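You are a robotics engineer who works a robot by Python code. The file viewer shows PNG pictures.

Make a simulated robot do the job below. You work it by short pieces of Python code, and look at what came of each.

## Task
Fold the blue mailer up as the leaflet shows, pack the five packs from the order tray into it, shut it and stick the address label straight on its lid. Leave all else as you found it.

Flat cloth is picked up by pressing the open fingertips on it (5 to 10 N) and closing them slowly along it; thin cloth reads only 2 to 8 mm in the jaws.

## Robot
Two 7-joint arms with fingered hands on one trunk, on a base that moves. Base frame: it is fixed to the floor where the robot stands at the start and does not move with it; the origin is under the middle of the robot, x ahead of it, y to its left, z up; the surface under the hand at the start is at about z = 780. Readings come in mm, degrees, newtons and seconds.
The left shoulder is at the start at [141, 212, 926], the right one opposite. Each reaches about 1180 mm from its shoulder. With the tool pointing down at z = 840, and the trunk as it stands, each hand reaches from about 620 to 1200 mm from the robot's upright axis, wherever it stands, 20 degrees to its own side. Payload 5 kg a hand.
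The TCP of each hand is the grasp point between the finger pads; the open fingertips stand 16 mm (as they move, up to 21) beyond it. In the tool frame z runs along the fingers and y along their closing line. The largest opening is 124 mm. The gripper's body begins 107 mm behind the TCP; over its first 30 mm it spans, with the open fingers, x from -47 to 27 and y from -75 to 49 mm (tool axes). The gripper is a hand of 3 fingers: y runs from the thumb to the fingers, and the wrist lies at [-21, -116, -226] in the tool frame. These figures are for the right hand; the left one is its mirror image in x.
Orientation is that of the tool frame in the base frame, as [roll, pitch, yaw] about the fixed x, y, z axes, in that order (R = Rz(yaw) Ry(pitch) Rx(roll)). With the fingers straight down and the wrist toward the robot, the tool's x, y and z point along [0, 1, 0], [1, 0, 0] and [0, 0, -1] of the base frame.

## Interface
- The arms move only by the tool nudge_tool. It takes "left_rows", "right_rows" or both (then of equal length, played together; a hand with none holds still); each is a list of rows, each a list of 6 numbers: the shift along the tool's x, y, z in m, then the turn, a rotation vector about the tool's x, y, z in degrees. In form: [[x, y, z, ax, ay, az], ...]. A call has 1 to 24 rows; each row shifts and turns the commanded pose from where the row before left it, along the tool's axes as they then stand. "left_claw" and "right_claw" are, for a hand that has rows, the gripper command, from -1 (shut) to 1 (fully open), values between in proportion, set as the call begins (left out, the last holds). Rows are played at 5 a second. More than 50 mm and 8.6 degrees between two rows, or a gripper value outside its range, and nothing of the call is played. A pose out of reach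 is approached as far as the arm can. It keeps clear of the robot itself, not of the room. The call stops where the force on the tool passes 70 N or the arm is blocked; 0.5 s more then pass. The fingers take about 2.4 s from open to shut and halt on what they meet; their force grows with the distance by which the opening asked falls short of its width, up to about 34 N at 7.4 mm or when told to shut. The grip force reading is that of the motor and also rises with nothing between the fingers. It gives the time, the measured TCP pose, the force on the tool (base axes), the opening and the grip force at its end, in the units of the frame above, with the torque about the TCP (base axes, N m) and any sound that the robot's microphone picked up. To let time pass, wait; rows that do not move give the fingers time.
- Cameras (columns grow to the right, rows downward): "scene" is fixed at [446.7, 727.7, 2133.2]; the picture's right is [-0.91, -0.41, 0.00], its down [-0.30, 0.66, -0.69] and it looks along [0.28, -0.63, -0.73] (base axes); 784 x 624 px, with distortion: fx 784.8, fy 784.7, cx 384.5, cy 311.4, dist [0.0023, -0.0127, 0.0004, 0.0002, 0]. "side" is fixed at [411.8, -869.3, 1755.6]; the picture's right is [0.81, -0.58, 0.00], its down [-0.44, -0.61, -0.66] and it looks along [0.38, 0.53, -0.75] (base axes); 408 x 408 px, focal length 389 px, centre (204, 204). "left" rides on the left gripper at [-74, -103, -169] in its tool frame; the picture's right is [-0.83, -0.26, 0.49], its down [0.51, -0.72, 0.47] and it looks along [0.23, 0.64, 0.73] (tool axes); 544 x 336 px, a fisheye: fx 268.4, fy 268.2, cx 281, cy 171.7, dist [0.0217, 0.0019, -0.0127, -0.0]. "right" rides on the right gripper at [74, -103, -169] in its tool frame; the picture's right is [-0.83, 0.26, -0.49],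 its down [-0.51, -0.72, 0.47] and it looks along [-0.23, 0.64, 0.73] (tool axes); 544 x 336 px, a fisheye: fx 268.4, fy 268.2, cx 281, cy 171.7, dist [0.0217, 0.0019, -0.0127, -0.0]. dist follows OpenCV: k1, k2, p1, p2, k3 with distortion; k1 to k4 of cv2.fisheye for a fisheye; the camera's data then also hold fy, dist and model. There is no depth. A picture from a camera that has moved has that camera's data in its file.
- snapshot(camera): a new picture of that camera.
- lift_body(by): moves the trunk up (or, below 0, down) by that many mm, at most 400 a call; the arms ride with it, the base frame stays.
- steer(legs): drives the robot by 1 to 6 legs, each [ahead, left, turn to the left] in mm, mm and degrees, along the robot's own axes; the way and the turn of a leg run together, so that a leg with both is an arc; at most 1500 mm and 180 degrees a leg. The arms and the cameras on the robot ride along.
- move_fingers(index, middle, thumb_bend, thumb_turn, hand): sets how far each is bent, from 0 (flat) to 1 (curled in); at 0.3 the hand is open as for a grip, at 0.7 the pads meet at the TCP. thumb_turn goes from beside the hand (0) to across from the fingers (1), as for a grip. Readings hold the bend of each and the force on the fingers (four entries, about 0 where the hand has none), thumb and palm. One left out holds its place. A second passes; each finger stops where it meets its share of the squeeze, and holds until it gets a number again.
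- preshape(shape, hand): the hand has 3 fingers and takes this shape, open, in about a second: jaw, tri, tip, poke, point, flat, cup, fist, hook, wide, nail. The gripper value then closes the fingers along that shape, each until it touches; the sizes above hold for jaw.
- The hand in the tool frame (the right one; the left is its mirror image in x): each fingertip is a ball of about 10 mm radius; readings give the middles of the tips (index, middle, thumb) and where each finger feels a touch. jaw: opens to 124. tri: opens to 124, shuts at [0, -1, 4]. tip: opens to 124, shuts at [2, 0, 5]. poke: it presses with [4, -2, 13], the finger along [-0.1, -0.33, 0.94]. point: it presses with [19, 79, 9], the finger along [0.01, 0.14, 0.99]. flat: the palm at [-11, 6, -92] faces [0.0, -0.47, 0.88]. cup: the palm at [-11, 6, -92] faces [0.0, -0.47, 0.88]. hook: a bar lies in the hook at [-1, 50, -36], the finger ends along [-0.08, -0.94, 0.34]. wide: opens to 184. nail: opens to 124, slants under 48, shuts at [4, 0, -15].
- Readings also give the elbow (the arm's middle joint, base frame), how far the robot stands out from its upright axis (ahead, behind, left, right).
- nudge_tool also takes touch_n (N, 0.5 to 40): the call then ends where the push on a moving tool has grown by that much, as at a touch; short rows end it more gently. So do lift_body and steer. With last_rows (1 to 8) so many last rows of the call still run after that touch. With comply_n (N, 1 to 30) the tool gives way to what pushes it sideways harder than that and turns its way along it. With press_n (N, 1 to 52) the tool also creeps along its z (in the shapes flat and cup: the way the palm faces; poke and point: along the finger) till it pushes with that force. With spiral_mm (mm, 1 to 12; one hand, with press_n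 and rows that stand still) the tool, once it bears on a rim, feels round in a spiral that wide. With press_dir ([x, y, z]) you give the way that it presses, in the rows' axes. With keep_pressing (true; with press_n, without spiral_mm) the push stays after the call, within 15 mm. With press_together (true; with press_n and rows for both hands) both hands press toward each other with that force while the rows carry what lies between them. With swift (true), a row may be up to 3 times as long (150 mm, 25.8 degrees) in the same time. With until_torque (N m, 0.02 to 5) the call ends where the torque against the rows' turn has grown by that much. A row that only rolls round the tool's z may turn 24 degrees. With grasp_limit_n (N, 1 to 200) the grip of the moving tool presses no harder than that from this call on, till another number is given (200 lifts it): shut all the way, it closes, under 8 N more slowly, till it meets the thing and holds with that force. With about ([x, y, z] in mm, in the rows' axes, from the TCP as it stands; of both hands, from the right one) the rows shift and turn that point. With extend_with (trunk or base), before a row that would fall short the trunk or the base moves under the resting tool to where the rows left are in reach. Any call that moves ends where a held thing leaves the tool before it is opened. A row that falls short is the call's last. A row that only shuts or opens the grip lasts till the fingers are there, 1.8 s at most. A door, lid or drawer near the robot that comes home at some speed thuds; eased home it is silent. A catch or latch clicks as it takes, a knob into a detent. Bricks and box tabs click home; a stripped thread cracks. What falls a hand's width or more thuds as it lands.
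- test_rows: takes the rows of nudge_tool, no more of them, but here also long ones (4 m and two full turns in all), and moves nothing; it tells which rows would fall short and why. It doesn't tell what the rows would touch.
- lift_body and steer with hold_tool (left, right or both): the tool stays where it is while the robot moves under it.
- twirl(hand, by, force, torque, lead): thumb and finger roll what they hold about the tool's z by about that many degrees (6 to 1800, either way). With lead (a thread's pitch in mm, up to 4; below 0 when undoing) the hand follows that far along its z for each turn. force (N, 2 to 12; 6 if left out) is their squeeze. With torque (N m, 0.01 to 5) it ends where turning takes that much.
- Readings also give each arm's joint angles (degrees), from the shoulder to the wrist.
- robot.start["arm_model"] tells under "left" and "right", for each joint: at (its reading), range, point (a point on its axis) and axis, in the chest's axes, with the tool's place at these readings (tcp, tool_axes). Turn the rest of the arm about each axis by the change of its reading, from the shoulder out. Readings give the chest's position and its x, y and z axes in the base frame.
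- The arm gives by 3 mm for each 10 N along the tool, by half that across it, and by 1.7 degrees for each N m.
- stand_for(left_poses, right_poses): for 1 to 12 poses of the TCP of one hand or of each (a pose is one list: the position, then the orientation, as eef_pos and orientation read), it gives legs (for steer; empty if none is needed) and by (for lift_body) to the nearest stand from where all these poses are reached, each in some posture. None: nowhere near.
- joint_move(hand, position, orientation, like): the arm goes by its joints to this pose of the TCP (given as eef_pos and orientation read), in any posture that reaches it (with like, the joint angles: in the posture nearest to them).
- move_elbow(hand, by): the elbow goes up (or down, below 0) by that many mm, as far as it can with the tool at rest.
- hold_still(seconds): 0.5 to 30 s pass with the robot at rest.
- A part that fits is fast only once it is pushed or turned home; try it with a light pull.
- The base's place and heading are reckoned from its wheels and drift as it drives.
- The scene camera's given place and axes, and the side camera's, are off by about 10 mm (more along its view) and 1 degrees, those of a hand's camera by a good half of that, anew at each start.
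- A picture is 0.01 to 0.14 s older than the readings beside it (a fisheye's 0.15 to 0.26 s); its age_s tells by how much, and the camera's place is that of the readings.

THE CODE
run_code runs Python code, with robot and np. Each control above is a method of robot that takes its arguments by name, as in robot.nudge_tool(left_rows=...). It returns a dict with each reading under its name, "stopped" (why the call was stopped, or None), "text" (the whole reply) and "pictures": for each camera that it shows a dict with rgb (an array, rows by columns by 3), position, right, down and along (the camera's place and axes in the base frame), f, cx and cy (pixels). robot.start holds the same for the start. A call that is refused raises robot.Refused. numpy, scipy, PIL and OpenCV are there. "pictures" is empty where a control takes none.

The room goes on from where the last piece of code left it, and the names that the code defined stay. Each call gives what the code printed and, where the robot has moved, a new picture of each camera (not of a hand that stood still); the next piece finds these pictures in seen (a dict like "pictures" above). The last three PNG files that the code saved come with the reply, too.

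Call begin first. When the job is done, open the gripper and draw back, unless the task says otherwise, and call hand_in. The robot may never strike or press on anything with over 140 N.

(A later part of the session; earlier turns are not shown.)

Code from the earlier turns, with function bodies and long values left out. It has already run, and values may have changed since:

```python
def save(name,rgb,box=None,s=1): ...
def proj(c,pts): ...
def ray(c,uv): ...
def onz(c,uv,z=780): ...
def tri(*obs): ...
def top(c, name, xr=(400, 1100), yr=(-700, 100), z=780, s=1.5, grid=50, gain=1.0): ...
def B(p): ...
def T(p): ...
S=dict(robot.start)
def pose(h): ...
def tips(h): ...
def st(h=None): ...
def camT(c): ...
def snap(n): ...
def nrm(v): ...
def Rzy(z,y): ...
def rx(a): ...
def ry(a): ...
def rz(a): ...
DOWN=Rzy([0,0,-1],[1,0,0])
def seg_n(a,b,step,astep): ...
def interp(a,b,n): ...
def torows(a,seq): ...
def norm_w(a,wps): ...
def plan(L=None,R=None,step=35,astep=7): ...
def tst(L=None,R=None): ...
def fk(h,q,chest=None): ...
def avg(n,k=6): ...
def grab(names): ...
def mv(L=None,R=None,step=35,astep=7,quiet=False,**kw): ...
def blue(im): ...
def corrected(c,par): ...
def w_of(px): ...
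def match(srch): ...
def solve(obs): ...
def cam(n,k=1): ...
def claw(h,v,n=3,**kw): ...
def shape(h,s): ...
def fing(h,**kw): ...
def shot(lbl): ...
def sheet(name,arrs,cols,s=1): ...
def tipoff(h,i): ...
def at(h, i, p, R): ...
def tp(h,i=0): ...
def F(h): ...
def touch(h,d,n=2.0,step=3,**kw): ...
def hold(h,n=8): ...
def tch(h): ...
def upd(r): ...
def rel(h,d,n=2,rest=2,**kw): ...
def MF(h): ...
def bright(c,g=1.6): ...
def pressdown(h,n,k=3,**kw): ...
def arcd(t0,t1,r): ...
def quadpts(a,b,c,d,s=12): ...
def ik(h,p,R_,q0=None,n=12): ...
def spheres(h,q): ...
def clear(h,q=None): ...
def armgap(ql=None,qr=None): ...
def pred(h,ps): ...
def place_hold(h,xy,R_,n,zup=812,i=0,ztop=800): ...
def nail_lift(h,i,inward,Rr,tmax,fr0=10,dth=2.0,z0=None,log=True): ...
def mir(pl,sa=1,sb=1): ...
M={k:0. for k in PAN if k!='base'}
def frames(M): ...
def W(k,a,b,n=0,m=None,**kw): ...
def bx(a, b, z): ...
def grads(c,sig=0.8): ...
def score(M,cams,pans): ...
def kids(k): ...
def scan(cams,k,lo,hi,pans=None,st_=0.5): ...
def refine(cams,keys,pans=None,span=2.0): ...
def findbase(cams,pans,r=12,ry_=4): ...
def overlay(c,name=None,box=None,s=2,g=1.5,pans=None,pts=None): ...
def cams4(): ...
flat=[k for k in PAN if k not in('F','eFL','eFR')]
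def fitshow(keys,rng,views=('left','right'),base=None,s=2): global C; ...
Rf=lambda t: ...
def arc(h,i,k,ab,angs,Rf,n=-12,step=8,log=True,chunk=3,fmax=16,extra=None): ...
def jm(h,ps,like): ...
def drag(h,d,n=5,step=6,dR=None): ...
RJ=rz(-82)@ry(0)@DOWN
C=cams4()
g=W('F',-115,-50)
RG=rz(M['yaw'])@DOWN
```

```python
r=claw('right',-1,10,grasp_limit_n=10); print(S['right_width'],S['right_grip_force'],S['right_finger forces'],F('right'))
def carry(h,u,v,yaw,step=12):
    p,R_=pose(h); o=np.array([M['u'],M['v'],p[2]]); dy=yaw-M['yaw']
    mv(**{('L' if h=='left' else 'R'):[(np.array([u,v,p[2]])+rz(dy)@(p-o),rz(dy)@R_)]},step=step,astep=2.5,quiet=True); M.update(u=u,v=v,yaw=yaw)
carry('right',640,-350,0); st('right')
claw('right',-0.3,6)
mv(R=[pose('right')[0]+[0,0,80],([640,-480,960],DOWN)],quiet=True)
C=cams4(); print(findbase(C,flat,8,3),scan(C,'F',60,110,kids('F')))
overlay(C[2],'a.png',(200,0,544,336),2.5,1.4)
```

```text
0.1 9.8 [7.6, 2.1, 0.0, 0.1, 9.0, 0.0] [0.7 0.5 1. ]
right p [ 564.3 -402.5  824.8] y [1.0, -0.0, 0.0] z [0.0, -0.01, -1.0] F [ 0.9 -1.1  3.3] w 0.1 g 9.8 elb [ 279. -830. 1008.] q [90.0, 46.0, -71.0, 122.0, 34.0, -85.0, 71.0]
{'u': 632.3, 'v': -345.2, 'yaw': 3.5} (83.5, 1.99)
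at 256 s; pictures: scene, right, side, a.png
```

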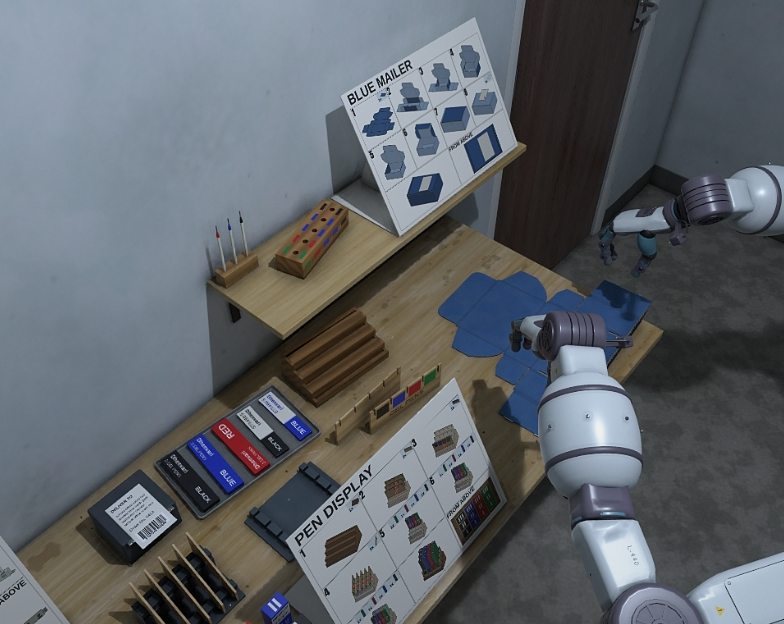

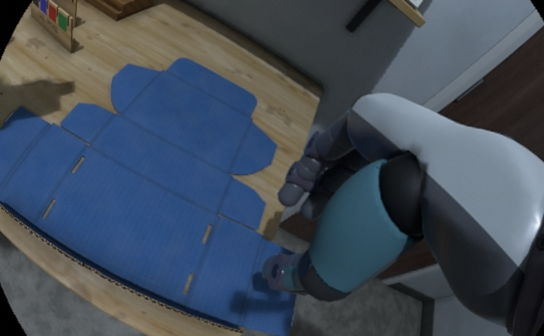

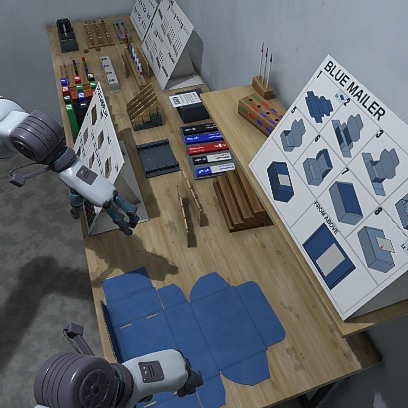

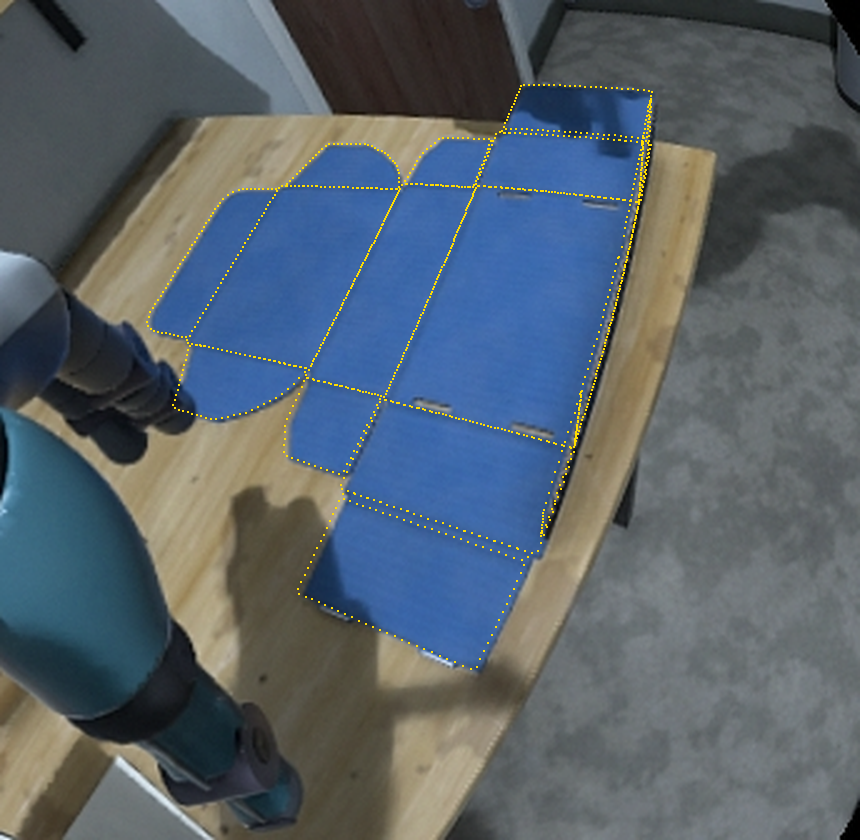

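```python
def place_hold(h,xy,R_,n,zup=812,i=0,ztop=800,zvia=None):
    k='L' if h=='left' else 'R'
    cur=tp(h,i); Wp=[]
    if cur[2]<zup-1: Wp.append(at(h,i,[cur[0],cur[1],zup],pose(h)[1]))
    if zvia: Wp.append(at(h,i,[xy[0],xy[1],zvia],R_))
    Wp+= [at(h,i,[xy[0],xy[1],zup],R_),at(h,i,[xy[0],xy[1],ztop],R_)]
    mv(**{k:Wp},step=25,quiet=True)
    touch(h,[0,0,-18],2.5); hold(h,n); print('hold',tp(h,i),MF(h),clear(h))
shape('left','poke'); shape('right','nail'); claw('right',-0.35,8); fing('right',thumb_turn=0.2,thumb_bend=0.3); print(S['right_fingertips'],S['right_bend'])
RH=rz(-75)@ry(-10)@DOWN
pred('left',at('left',0,bx(30,45,11),RH))
place_hold('left',bx(30,45,0),RH,18,zvia=900)
RN=rz(M['yaw'])@ry(3)@DOWN
ps=at('right',0,bx(362,-25,25),RN); q=pred('right',ps); print(armgap(None,q))
mv(R=[([760,-480,930],RN),at('right',0,bx(362,-60,90),RN),ps]); print(clear('right'))
```

```text
[[3.8, 30.2, -15.6], [-13.4, -3.8, -57.0], [11.5, -31.8, -6.3]] [0.68, 0.93, 0.43, 1.0]
left q [94.0, 35.0, -72.0, 87.0, 94.0, -50.0, -36.0] err 0.0 {'penleaf': (87, 'fore'), 'table': (84, 'hand')}
  >> ["stopped in row 4 (left hand): the force on the tool changed by as much as was asked; the commanded pose now lies on the row's line, as far along as the tool got"]
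hold [ 661.  -298.9  790.8] [ 0.5  0.5 13.2] {'penleaf': (85, 'fore'), 'table': (85, 'hand')}
right q [110.0, -6.0, -64.0, 4.0, 57.0, -47.0, 9.0] err 2.5 {'shelf': (47, 'fore'), 'mleaf': (77, 'fore'), 'table': (74, 'hand')}
(74, 'hand', 'fore')
  >> ['right hand out of reach, approached as far as the arm can: row 14 (row 14: the arm is stretched; short by 11.0 mm and 0.0 degrees)']
right p [ 964.8 -358.8  800.7] y [1.0, 0.06, -0.05] z [-0.05, 0.0, -1.0] F [-0.   0.4 -0.6] w 122.7 g 0.1 elb [ 433. -447. 1103.] q [110.0, -3.0, -61.0, 9.0, 53.0, -50.0, 11.0]
{'shelf': (39, 'fore'), 'mleaf': (68, 'fore'), 'table': (85, 'hand')}
at 273 s; pictures: scene, right, left, side
```

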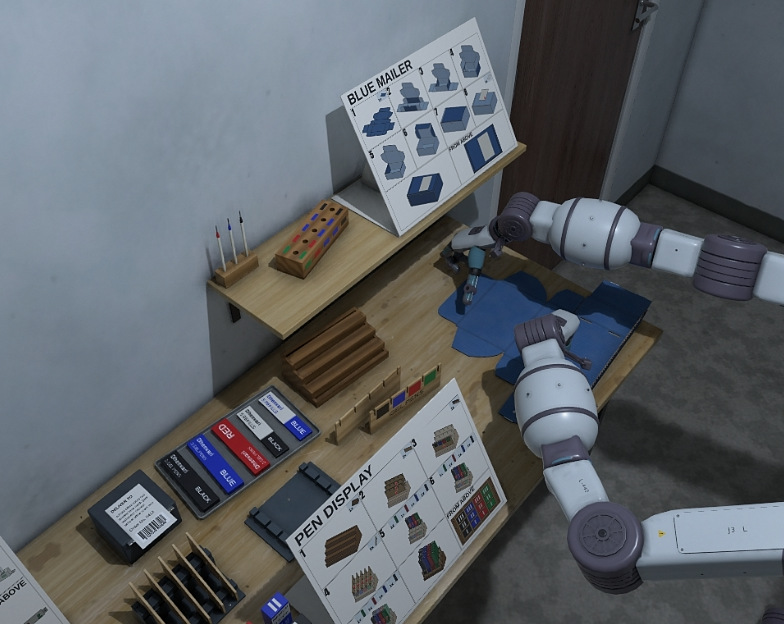

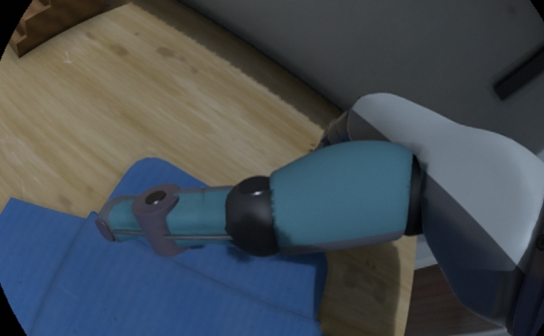

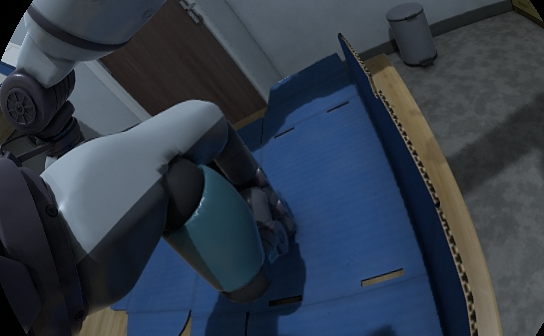

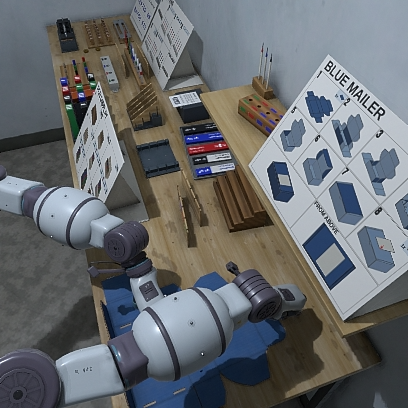

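```python
print(S['right_fingertips'],tips('right'))
RN=rz(M['yaw'])@ry(-3)@DOWN
mv(R=[at('right',0,bx(354,-25,20),RN)],step=8,astep=2); 
touch('right',[0,0,-14],1.0,step=2); pressdown('right',2); print(tp('right'),MF('right'),tch('right'))
inw=rz(M['yaw'])@np.array([-1.,0,0])
for i in range(14):
    r=rel('right',inw*(2.5 if MF('right')[0]<2 else 1.2)); 
    print(tp('right'),MF('right'),tch('right'))
    if abs(MF('right')[0])>6: break
```

```text
[[3.8, 30.2, -15.6], [-13.4, -3.8, -57.0], [102.4, -63.8, -37.1]] [[ 995.5 -353.2  814.7]
 [ 964.9 -372.4  857.8]
 [ 897.  -260.5  841.6]]
right p [ 958.2 -353.9  781. ] y [1.0, 0.06, 0.05] z [0.05, -0.0, -1.0] F [ 0.7 -0.2 -0.5] w 131.9 g 0.0 elb [ 423. -539. 1048.] q [104.0, 8.0, -70.0, 34.0, 47.0, -49.0, 29.0]
  >> ["stopped in row 7 (right hand): the force on the tool changed by as much as was asked; the commanded pose now lies on the row's line, as far along as the tool got"]
[ 988.2 -349.   791.5] [-0.1 -0.1  1.8] [[982.7, -344.4, 781.0], None, None]
[ 986.4 -349.9  791.1] [0.8 0.4 3.5] [[981.3, -345.1, 778.9], None, None]
[ 982.9 -350.4  790.2] [0.9 0.5 3.6] [[978.2, -345.2, 779.3], None, None]
[ 982.2 -350.7  790.3] [1.8 0.6 3. ] [[977.2, -349.9, 780.7], None, None]
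[ 982.7 -349.7  791.2] [3.2 0.8 4. ] [[976.3, -350.1, 779.5], None, None]
[ 979.7 -352.2  791. ] [2.4 0.8 4. ] [[974.6, -349.0, 780.6], None, None]
[ 979.5 -351.8  790.1] [2.  0.2 4.4] [[974.6, -349.7, 780.2], None, None]
[ 978.1 -351.3  791.2] [3.6 0.7 4. ] [[973.2, -351.8, 781.3], None, None]
[ 978.1 -352.   792.5] [3.  1.1 4.2] [[973.8, -351.5, 782.5], None, None]
[ 977.9 -350.4  792. ] [2.8 0.8 3.9] [[972.8, -350.1, 781.5], None, None]
[ 978.2 -350.5  791.7] [3.5 0.9 4. ] [[974.2, -351.6, 781.3], None, None]
[ 978.7 -351.2  792.8] [3.9 0.1 4.4] [[975.5, -351.5, 781.9], None, None]
[ 979.5 -352.   790.9] [3.9 0.7 4.2] [[975.0, -350.8, 780.2], None, None]
[ 978.  -352.2  790.7] [3.4 1.3 3.9] [[974.6, -351.4, 781.5], None, None]
[ 977.6 -351.5  792.8] [2.2 1.8 3.7] [[974.2, -351.2, 781.6], None, None]
at 294 s; pictures: scene, right, side
```

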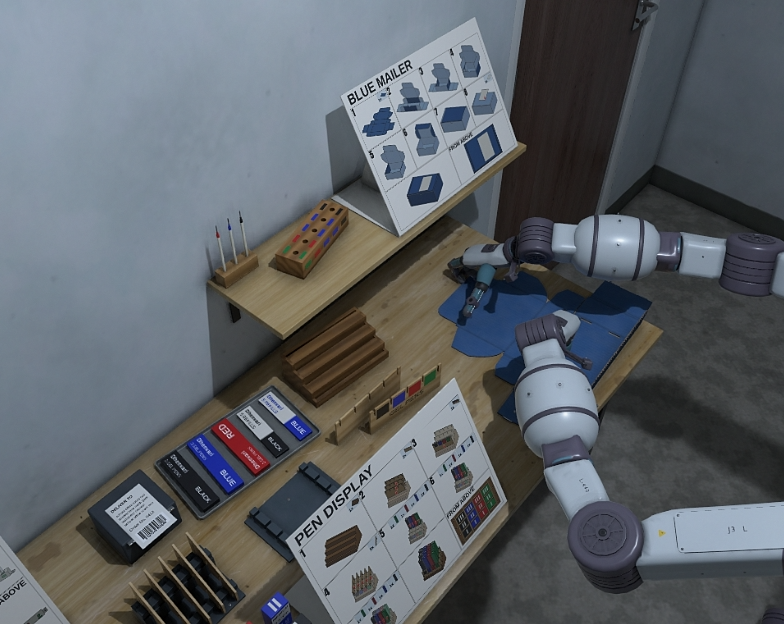

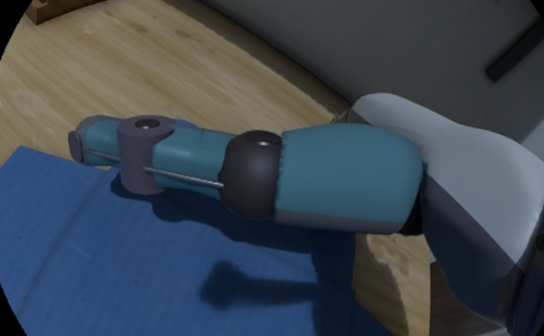

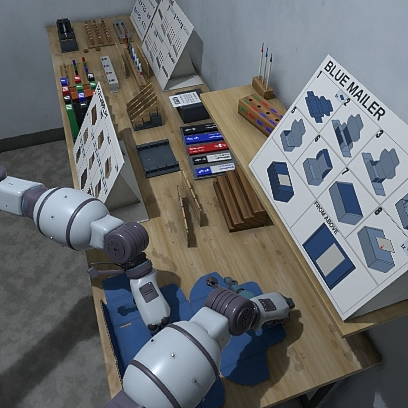

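```python
print(S['right_fingertips'],S['right_bend'],S['right_finger forces'])
mv(R=[pose('right')[0]+[18,0,1],pose('right')[0]+[24,0,14]],step=6,quiet=True,grasp_limit_n=200)
print(S['right_fingertips'],S['right_bend'])
shape('right','nail'); claw('right',-0.35,8,grasp_limit_n=200); fing('right',thumb_turn=0.35,thumb_bend=0.3); upd(robot.hold_still(seconds=1.5)); print(S['right_fingertips'],S['right_bend'],tips('right'))
```

```text
[[2.4, 40.0, -15.8], [-13.4, -3.8, -57.0], [122.6, -50.3, -66.9]] [0.58, 0.93, 0.33, 0.21] [5.8, 0.0, 0.0, 0.0, 0.0, 0.1]
[[2.7, 36.3, -15.4], [-13.4, -3.8, -57.0], [122.5, -49.6, -65.5]] [0.62, 0.93, 0.33, 0.21]
[[3.7, 29.5, -14.6], [-13.4, -3.8, -57.0], [16.3, -69.1, 2.2]] [0.68, 0.93, 0.33, 0.93] [[ 987.4 -351.1  811.4]
 [ 954.3 -370.5  853. ]
 [ 888.6 -345.   792.2]]
at 305 s; pictures: scene, right, side
```

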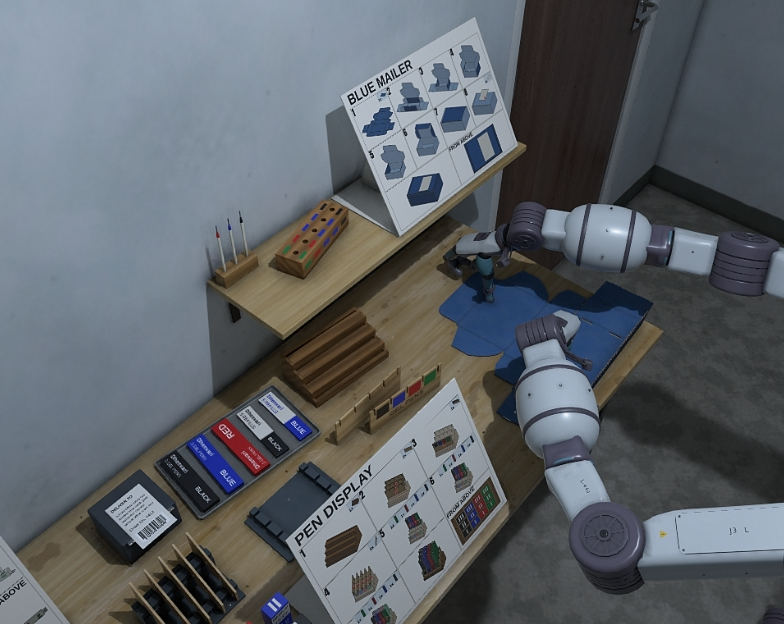

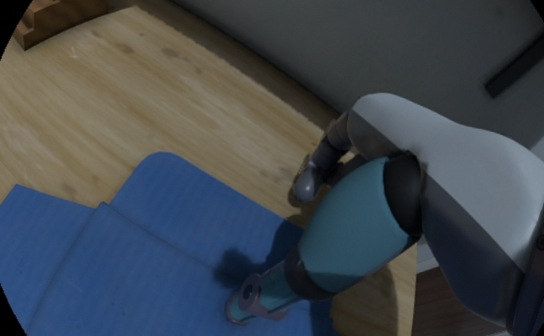

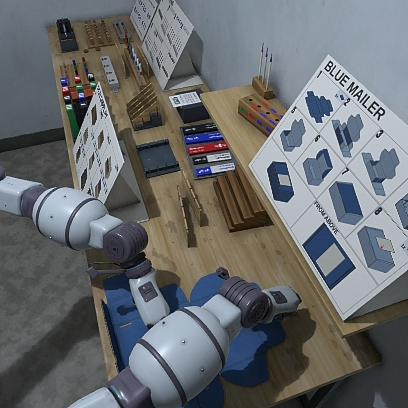

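```python
mv(R=[pose('right')[0]+[0,0,20]],step=10,quiet=True)
def settle(h,mx=12):
    for i in range(mx):
        a=np.array(S[h+'_fingertips']); upd(robot.hold_still(seconds=1))
        if np.abs(np.array(S[h+'_fingertips'])-a).max()<1.0: break
    print(h,S[h+'_fingertips'],S[h+'_bend'])
fing('right',thumb_turn=0.35,thumb_bend=0.3); settle('right')
mv(R=[at('right',0,bx(352,-25,20),RN)],step=8,astep=2); 
touch('right',[0,0,-14],1.0,step=2); pressdown('right',1.5); print(tp('right'),MF('right'),tch('right'))
for i in range(9):
    r=rel('right',inw*(2.5 if MF('right')[0]<2 else 1.2)); 
    print(tp('right'),MF('right'),tch('right'),S['right_fingertips'][0])
    if abs(MF('right')[0])>6: break
```

```text
right [[3.7, 29.5, -14.6], [-13.4, -3.8, -57.0], [107.8, -61.3, -44.3]] [0.68, 0.93, 0.33, 0.36]
right p [ 956.3 -355.2  784.5] y [1.0, 0.06, 0.05] z [0.05, -0.0, -1.0] F [-0.4 -0.2  0.3] w 126.4 g 0.1 elb [ 422. -542. 1048.] q [103.0, 8.0, -68.0, 36.0, 45.0, -50.0, 29.0]
  >> ["stopped in row 7 (right hand): the force on the tool changed by as much as was asked; the commanded pose now lies on the row's line, as far along as the tool got"]
[ 984.  -348.9  789.6] [-0.2 -0.3  0.8] [[979.9, -344.6, 780.0], None, None]
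[ 982.8 -347.   790.9] [0.6 0.  2.4] [[978.4, -342.8, 781.2], None, None] [3.7, 29.5, -14.6]
[ 979.  -347.3  790.5] [0.9 0.8 3. ] [[974.2, -343.5, 781.0], None, None] [3.7, 29.5, -14.6]
[ 979.9 -349.3  790.5] [0.8 0.1 3.3] [[975.1, -345.3, 779.9], None, None] [3.8, 30.9, -15.1]
[ 976.8 -350.1  790.3] [ 2.  -0.2  3.3] [[971.4, -346.7, 780.4], None, None] [2.4, 31.5, -14.9]
[ 977.8 -348.4  791.7] [2.9 0.5 3. ] [[972.8, -347.2, 781.2], None, None] [3.4, 32.1, -15.0]
[ 976.9 -349.6  790.4] [3.5 1.5 2.9] [[971.1, -349.7, 781.6], None, None] [2.2, 33.3, -14.1]
[ 977.4 -348.8  790.7] [3.8 1.1 3.9] [[973.3, -348.8, 782.0], None, None] [2.2, 33.3, -14.1]
[ 977.1 -348.7  790.5] [5.3 2.5 3.8] [[973.0, -349.7, 781.2], None, None] [2.9, 34.2, -14.2]
[ 977.4 -348.6  790.9] [6.5 2.  4. ] [[973.7, -350.8, 782.0], None, None] [3.3, 34.9, -13.5]
at 322 s; pictures: scene, right, side
```

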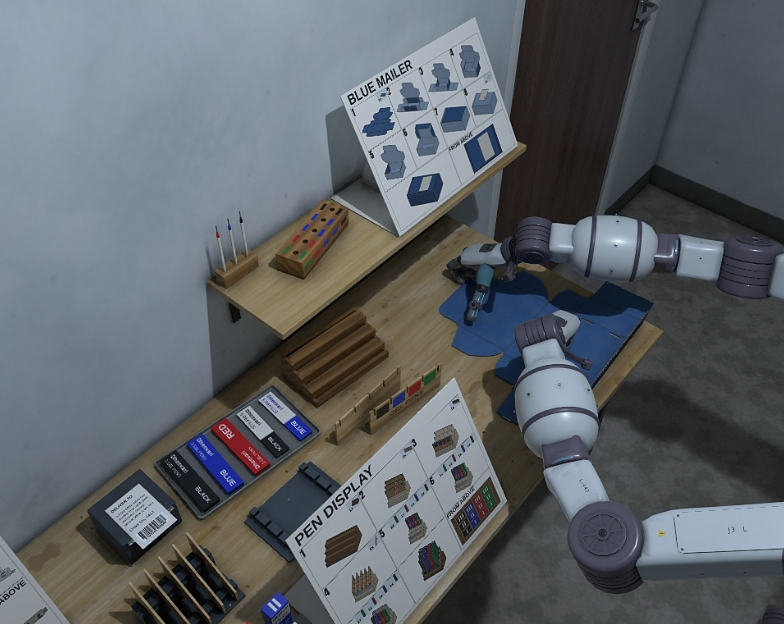

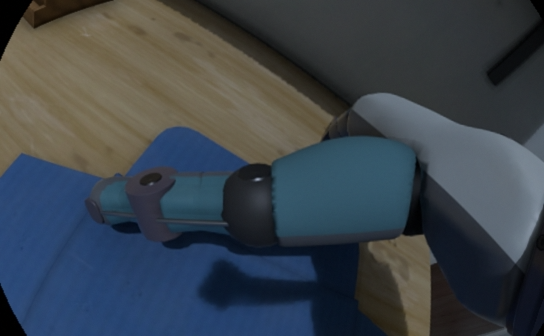

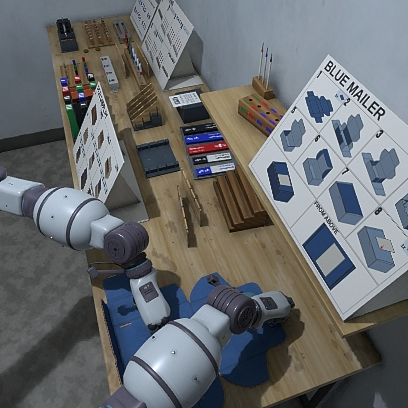

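```python
def nail_lift(h,i,inward,Rr,tmax,fr0=10,ds=3.0,z0=None,log=True,gain=0.35,lost=1.2):
    inward=nrm(inward); up=np.array([0,0,1.])
    if z0 is None: z0=tp(h,i)[2]
    for k in range(60):
        th=np.degrees(np.arcsin(np.clip((tp(h,i)[2]-z0)/Rr,0,1))); a=np.radians(th)
        rad=-inward*np.cos(a)+up*np.sin(a); tan=inward*np.sin(a)+up*np.cos(a); f=MF(h)
        if log: print('th %.1f rad %.1f tan %.2f'%(th,f@rad,f@tan),tp(h,i),None if tch(h) is None or tch(h)[i] is None else (tch(h)[i]-tp(h,i)))
        if th>=tmax: return True
        if np.linalg.norm(f)<lost and k>0 and tch(h) is None: print('lost'); return False
        s=ds(th) if callable(ds) else ds; f0=fr0(th) if callable(fr0) else fr0
        rel(h,tan*s-rad*(np.clip((f0-f@rad)*gain,-1.5,2.5)+s*s/2/Rr),n=2,rest=3)
nail_lift('right',0,inw,255,22,fr0=lambda t:np.interp(t,[0,8,20],[5,4,2.5]),ds=lambda t:3 if t<3 else 7,z0=790.5,gain=0.6)
```

```text
th 0.1 rad 6.6 tan 4.01 [ 977.4 -348.6  790.9] [-3.7 -2.2 -8.9]
th 0.2 rad 4.4 tan 0.15 [ 975.3 -349.7  791.5] [-3.8 -4.9 -9.4]
th 0.4 rad 3.9 tan -0.17 [ 975.  -350.3  792.5] [-2.9 -4.9 -9. ]
th 1.4 rad 4.6 tan -0.20 [ 976.8 -349.4  796.8] [-5.3 -6.2 -9.5]
th 1.9 rad 5.4 tan -0.09 [ 976.4 -349.9  799.1] [-3.2 -6.6 -8.7]
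th 2.6 rad 4.2 tan -0.35 [ 976.6 -348.5  801.9] [-4.6 -7.3 -8.8]
th 3.3 rad 4.2 tan -0.35 [ 976.9 -349.1  805.3] [-5.9 -6.7 -8.5]
th 4.8 rad 5.8 tan -0.54 [ 974.3 -349.7  812. ] [-4.3 -6.5 -9.1]
th 6.6 rad 4.2 tan -0.04 [ 973.8 -350.1  820. ] [ -3.7  -6.3 -10. ]
th 8.0 rad 4.2 tan -0.53 [ 972.7 -350.   826. ] [-3.5 -6.7 -8.8]
th 9.9 rad 4.2 tan -0.18 [ 972.  -350.5  834.2] [-3.6 -6.  -8.7]
th 11.2 rad 3.2 tan -0.82 [ 970.9 -350.3  840.1] [-4.5 -6.4 -8.8]
th 12.6 rad 4.2 tan -0.24 [ 969.  -351.1  846.3] [-3.8 -6.9 -9.4]
th 14.4 rad 3.4 tan -0.93 [ 967.6 -350.1  853.9] [-4.9 -5.3 -9.7]
th 15.8 rad 4.0 tan -0.46 [ 966.1 -350.6  859.8] [-4.8 -6.2 -9.2]
th 17.5 rad 3.7 tan -0.58 [ 962.  -350.8  867.3] [-3.9 -6.9 -8.8]
th 19.7 rad 0.1 tan 0.18 [ 959.4 -351.2  876.6] None
lost
at 342 s; pictures: scene, right, side
```

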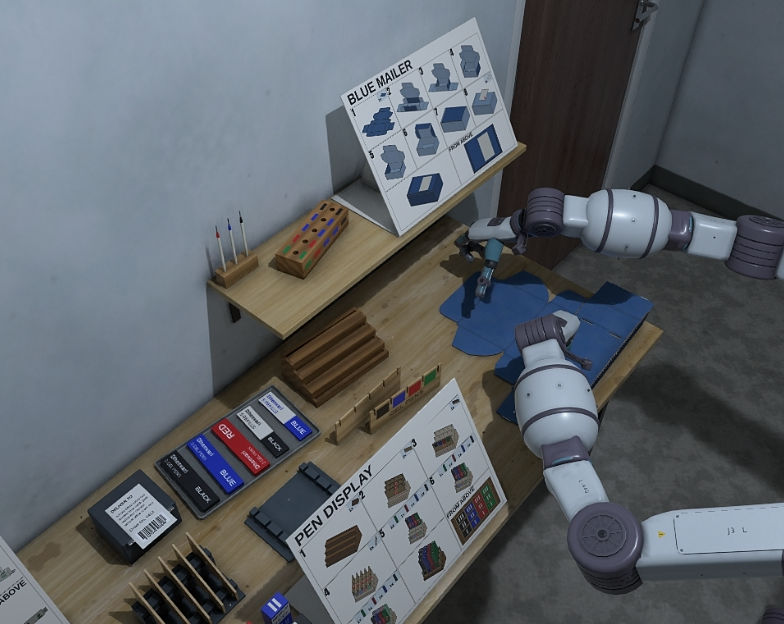

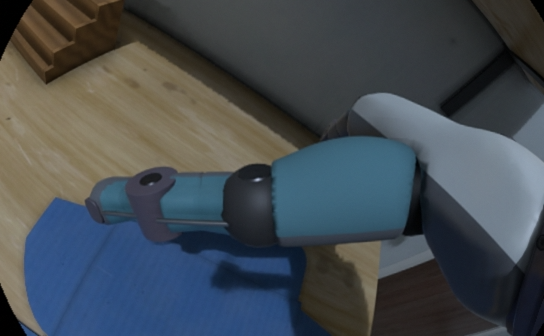

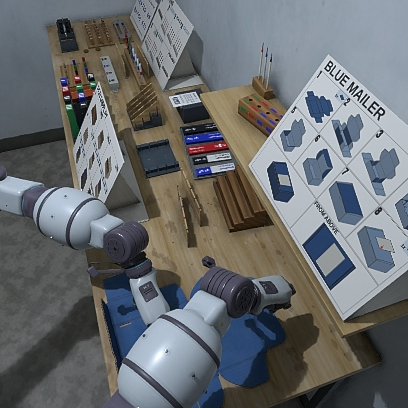

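```python
mv(L=[pose('left')[0]+[0,0,70],([620,-120,980],rz(-45)@DOWN)],R=[pose('right')[0]+[-30,-20,40],([720,-480,940],DOWN)],quiet=True)
shape('right','jaw'); claw('right',-0.1,6); settle('right')
C=cams4(); print(findbase(C,flat,4,2),scan(C,'F',60,110,kids('F')))
def pinch_move(h,k,ab,Rg,u,v,yaw,up=75):
    key='L' if h=='left' else 'R'; g=W(k,*ab)
    mv(**{key:[(g+[0,0,up],Rg),(g,Rg)]},step=25,quiet=True)
    claw(h,-1,10,grasp_limit_n=10); print(S[h+'_width'],S[h+'_finger forces'],F(h))
    mv(**{key:[pose(h)[0]+[0,0,1.5]]},quiet=True)
    carry(h,u,v,yaw); st(h)
    claw(h,-0.3,6,grasp_limit_n=200)
    mv(**{key:[pose(h)[0]+[0,0,up]]},quiet=True)
pinch_move('right','F',(-115,-40),rz(M['yaw'])@DOWN,640,-425,-20)
mv(R=[([680,-600,960],rz(-10)@DOWN)],quiet=True)
C=cams4(); print(findbase(C,flat,10,5),scan(C,'F',60,110,kids('F')))
overlay(C[3],'a.png',(0,0,400,336),2.5,1.4)
```

```text
right [[7.7, 36.9, 4.8], [-14.7, 36.6, 4.9], [0.4, -38.2, 3.5]] [0.52, 0.52, 0.52, 1.0]
{'u': 632.4, 'v': -343.3, 'yaw': 2.4} (81.5, 1.93)
0.1 [5.0, 3.5, 0.0, 0.1, 8.4, 0.0] [ 0.9  0.1 -0.5]
right p [ 553.4 -435.3  827.8] y [0.94, -0.35, -0.01] z [-0.01, -0.0, -1.0] F [ 0.5 -0.7 -1.1] w 0.1 g 9.3 elb [ 273. -821.  993.] q [88.0, 45.0, -68.0, 123.0, 32.0, -100.0, 86.0]
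{'u': 635.0, 'v': -418.5, 'yaw': -17.5} (63.0, 1.8)
at 366 s; pictures: scene, right, left, side, a.png
```

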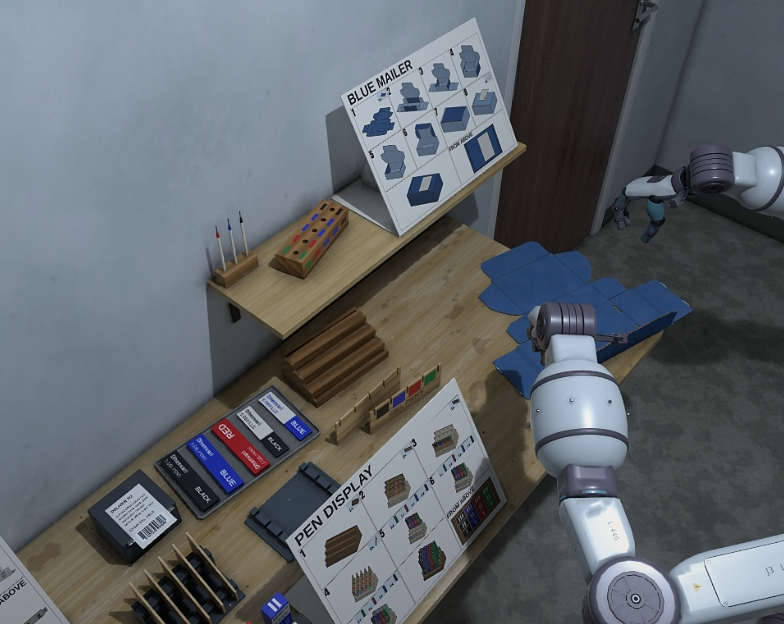

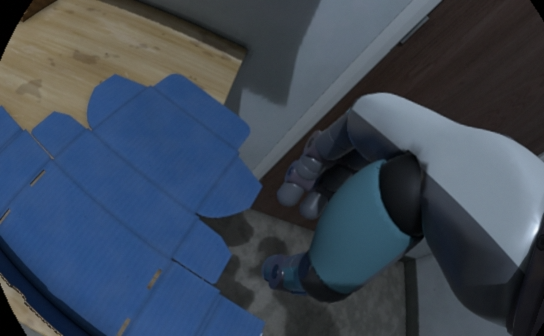

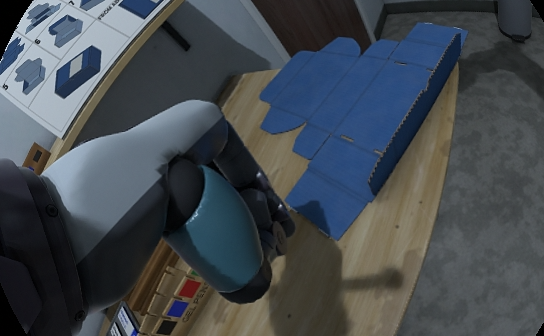

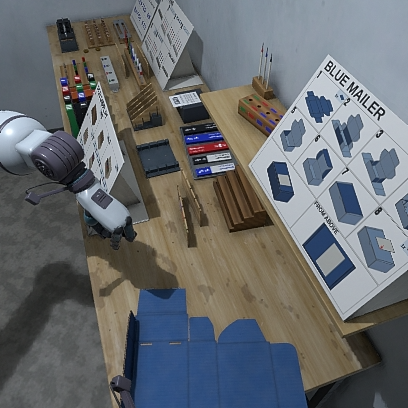

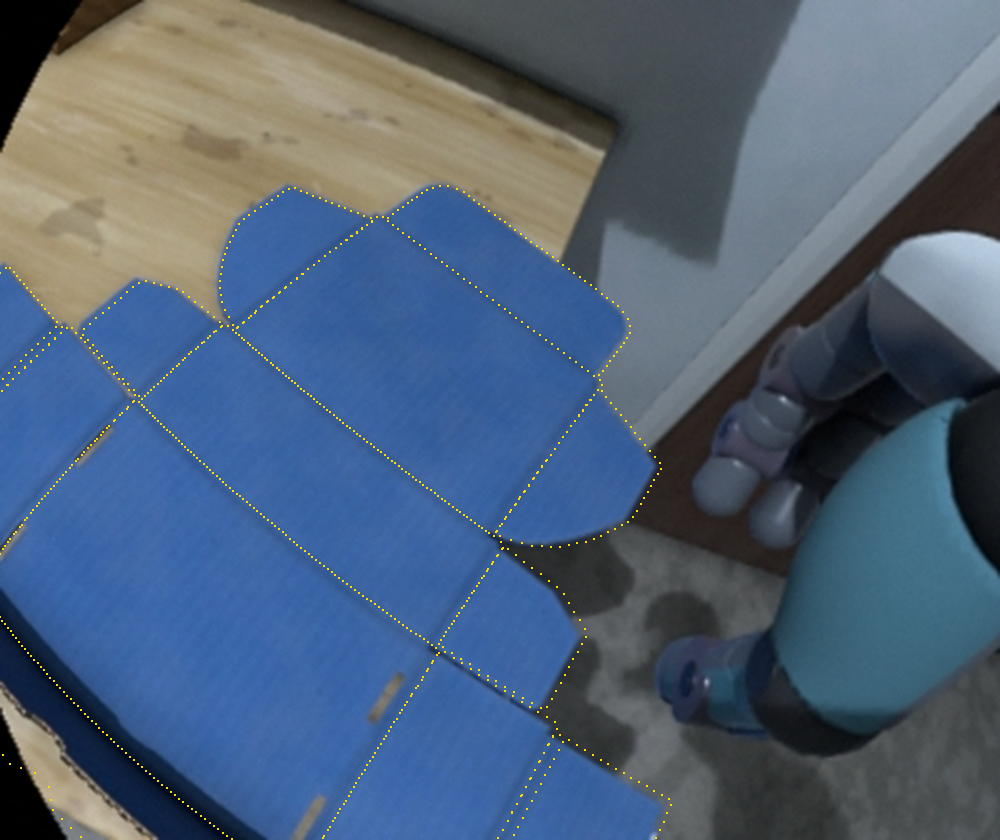

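```python
M['F']=83
RH=rz(-88)@ry(-10)@DOWN
pred('left',at('left',0,bx(25,45,11),RH))
place_hold('left',bx(25,45,0),RH,16,zvia=900)
shape('right','hook'); settle('right')
RN=rz(M['yaw'])@ry(0)@DOWN
ps=at('right',0,bx(362,-57,-14),RN); q=pred('right',ps); print(armgap(None,q))
mv(R=[at('right',0,bx(362,-57,70),RN),at('right',0,bx(362,-57,20),RN)],quiet=True); st('right')
touch('right',[0,0,-34],2.0,step=4); print(tips('right'),tch('right'),F('right'))
```

```text
left q [95.0, 23.0, -70.0, 76.0, 99.0, -59.0, -50.0] err 0.0 {'table': (84, 'hand')}
  >> ["stopped in row 4 (left hand): the force on the tool changed by as much as was asked; the commanded pose now lies on the row's line, as far along as the tool got"]
hold [ 672.6 -384.4  792.5] [-1.2  0.1 12.9] {'table': (85, 'hand')}
right [[12.2, 41.8, -19.8], [-14.0, 46.1, -11.6], [62.3, 59.4, -50.1]] [0.59, 0.52, 0.76, 0.13]
right q [97.0, 26.0, -64.0, 48.0, 39.0, -58.0, 45.0] err 0.0 {'table': (52, 'hand')}
(107, 'hand', 'fore')
right p [ 924.6 -580.3  776.3] y [0.95, -0.3, 0.0] z [0.0, -0.0, -1.0] F [ 0.3 -0.7  0.6] w 40.0 g 0.1 elb [ 384. -684. 1022.] q [99.0, 26.0, -63.0, 49.0, 39.0, -61.0, 44.0]
[[ 966.5 -579.4  763.1]
 [ 962.7 -605.7  754.9]
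 [ 998.4 -536.9  793.3]] None [-0.2  0.7 -0.7]
at 381 s; pictures: scene, right, left, side
```

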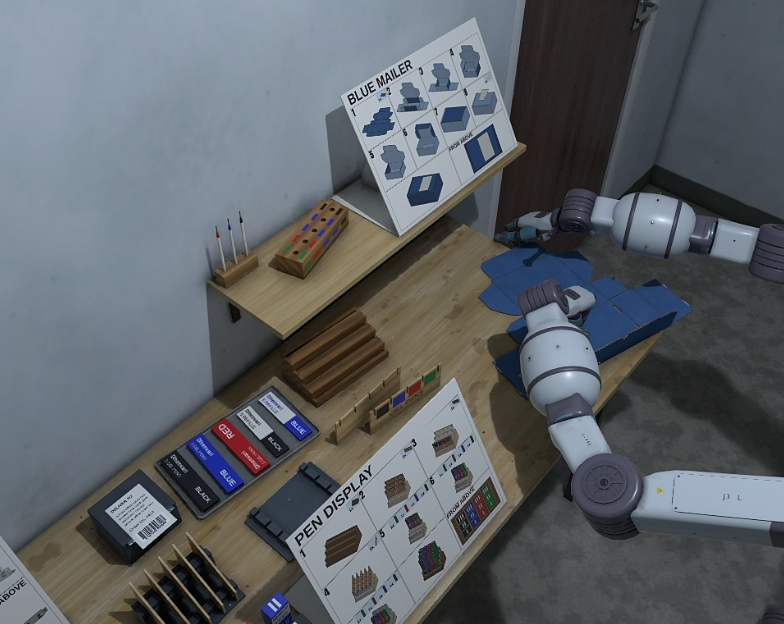

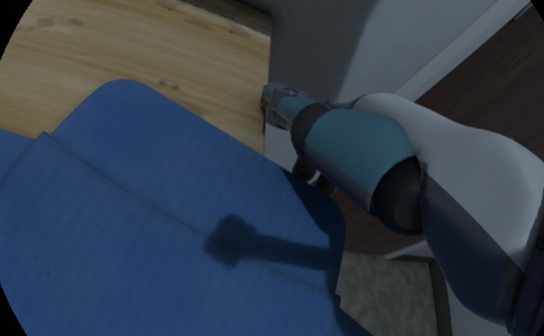

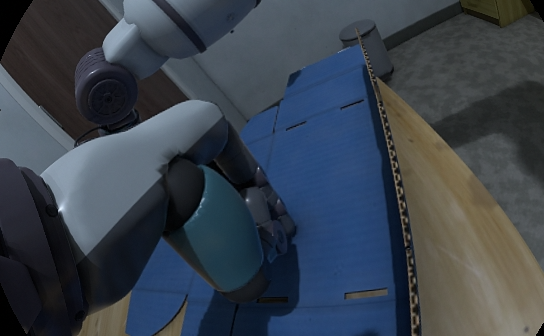

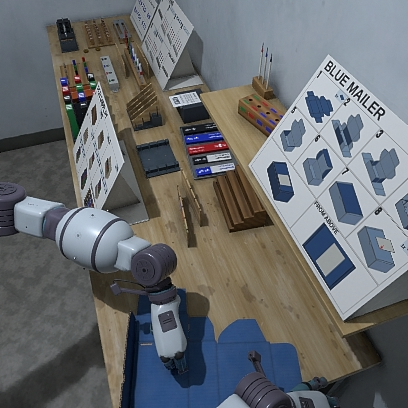

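```python
mv(R=[at('right',0,bx(360,-57,-14),RN),at('right',0,bx(320,-57,-14),RN)],step=8,quiet=True); print(tips('right'),tch('right'),F('right'))
def chain(t): return dict(lid=min(13,t*0.65),tuck=min(4,t*0.2))
def backarc(angs,chunk=4,aa=320,bb=-57,Rf=None):
    angs=list(angs)
    for j in range(0,len(angs),chunk):
        Wp=[at('right',0,W('tuck',aa,bb,-12,Bk=t,**chain(t)),RN if Rf is None else Rf(t)) for t in angs[j:j+chunk]]; Wp+=[Wp[-1]]*2
        r=mv(R=Wp,step=12,astep=4,quiet=True); print(angs[j:j+chunk][-1],MF('right'),tp('right'),tch('right'),clear('right'),armgap())
        if r['stopped'] or 'out of reach' in r['text'] or np.linalg.norm(MF('right'))>6: print('halt'); return False
    return True
backarc(np.arange(2.5,41,2.5))
C=cams4(); M.update(Bk=40,**chain(40)); print(refine(C,['Bk','lid','tuck'],kids('Bk'),4))
overlay(C[0],'a.png','auto',3.5,1.5)
```

```text
[[ 922.9 -572.3  767.5]
 [ 919.  -598.6  759.3]
 [ 954.7 -529.8  797.8]] None [-0.1 -0.3  0.6]
10.0 [-0.2  0.3 -0.3] [ 918.6 -565.3  833.5] [[925.4, -566.4, 845.9], None, None] {} (112, 'hand', 'cam')
20.0 [-0.1  0.  -1.2] [ 896.4 -562.1  895.6] [[891.3, -560.7, 902.6], None, None] {} (138, 'hand', 'cam')
30.0 [ 0.2  0.  -1. ] [ 873.4 -553.7  935. ] [[868.4, -551.8, 940.6], None, None] {'shelf': (86, 'hand')} (153, 'hand', 'cam')
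40.0 [ 0.7 -0.1 -0.3] [ 844.3 -545.   966.7] [[837.7, -542.8, 971.4], None, None] {} (161, 'fore', 'cam')
{'Bk': 48.7, 'lid': -4.6, 'tuck': 35.0}
at 392 s; pictures: scene, right, side, a.png
```

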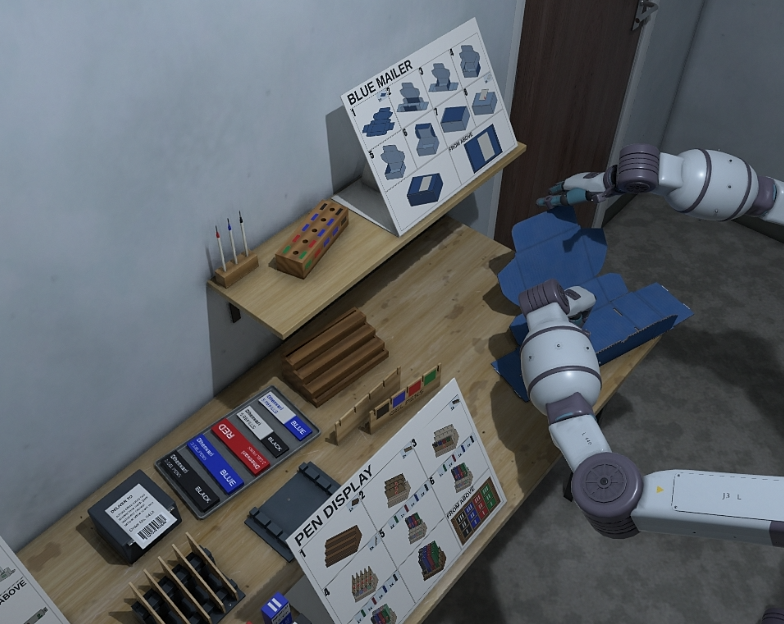

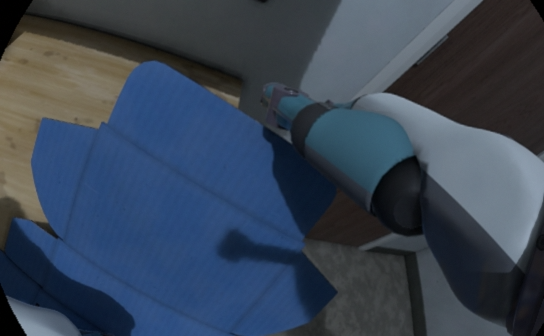

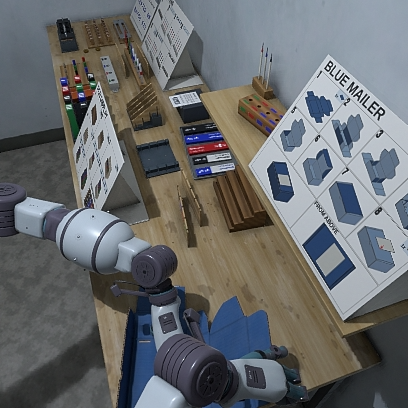

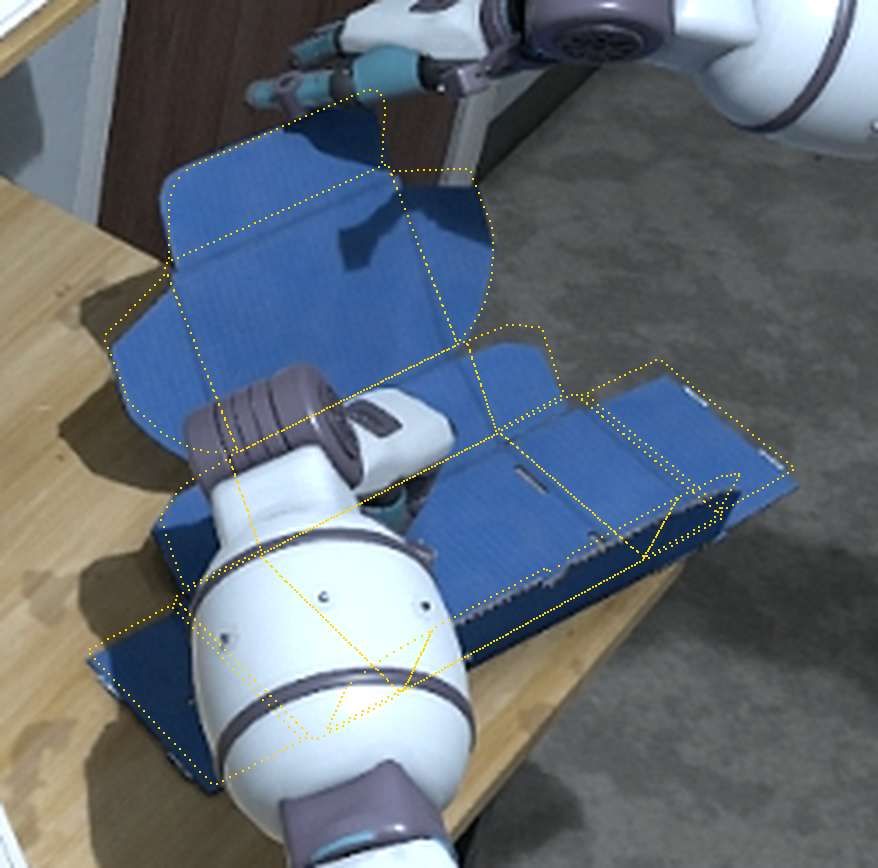

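```python
sides=['base','oL','oR','iL','iR']
def grid2(cams,k1,r1,k2,r2,pans,stp=2.):
    b=max((score({**M,k1:x,k2:y},cams,pans),x,y) for x in np.arange(*r1,stp) for y in np.arange(*r2,stp)); M[k1],M[k2]=float(b[1]),float(b[2]); return b[1:]
print(findbase(C,sides,14,5)); print(scan(C,'F',70,100,kids('F')))
M['tuck']=4; print(grid2(C,'Bk',(20,60),'lid',(-5,40),['Bk','eBL','eBR','lid','wL','wR'])); print(scan(C,'tuck',-10,30))
sheet('a.png',[overlay(C[0],None,(470,180,720,420),3.3,1.5),overlay(C[3],None,(0,30,370,336),2.5,1.5)],2); print(MF('left'),tp('left'))
```

```text
{'u': 625.6, 'v': -411.8, 'yaw': -18.6}
(89.0, 1.76)
(np.float64(30.0), np.float64(23.0))
(1.5, 1.75)
[-2.1 -0.6 16.4] [ 668.8 -371.9  793.2]
at 392 s; pictures: a.png
```

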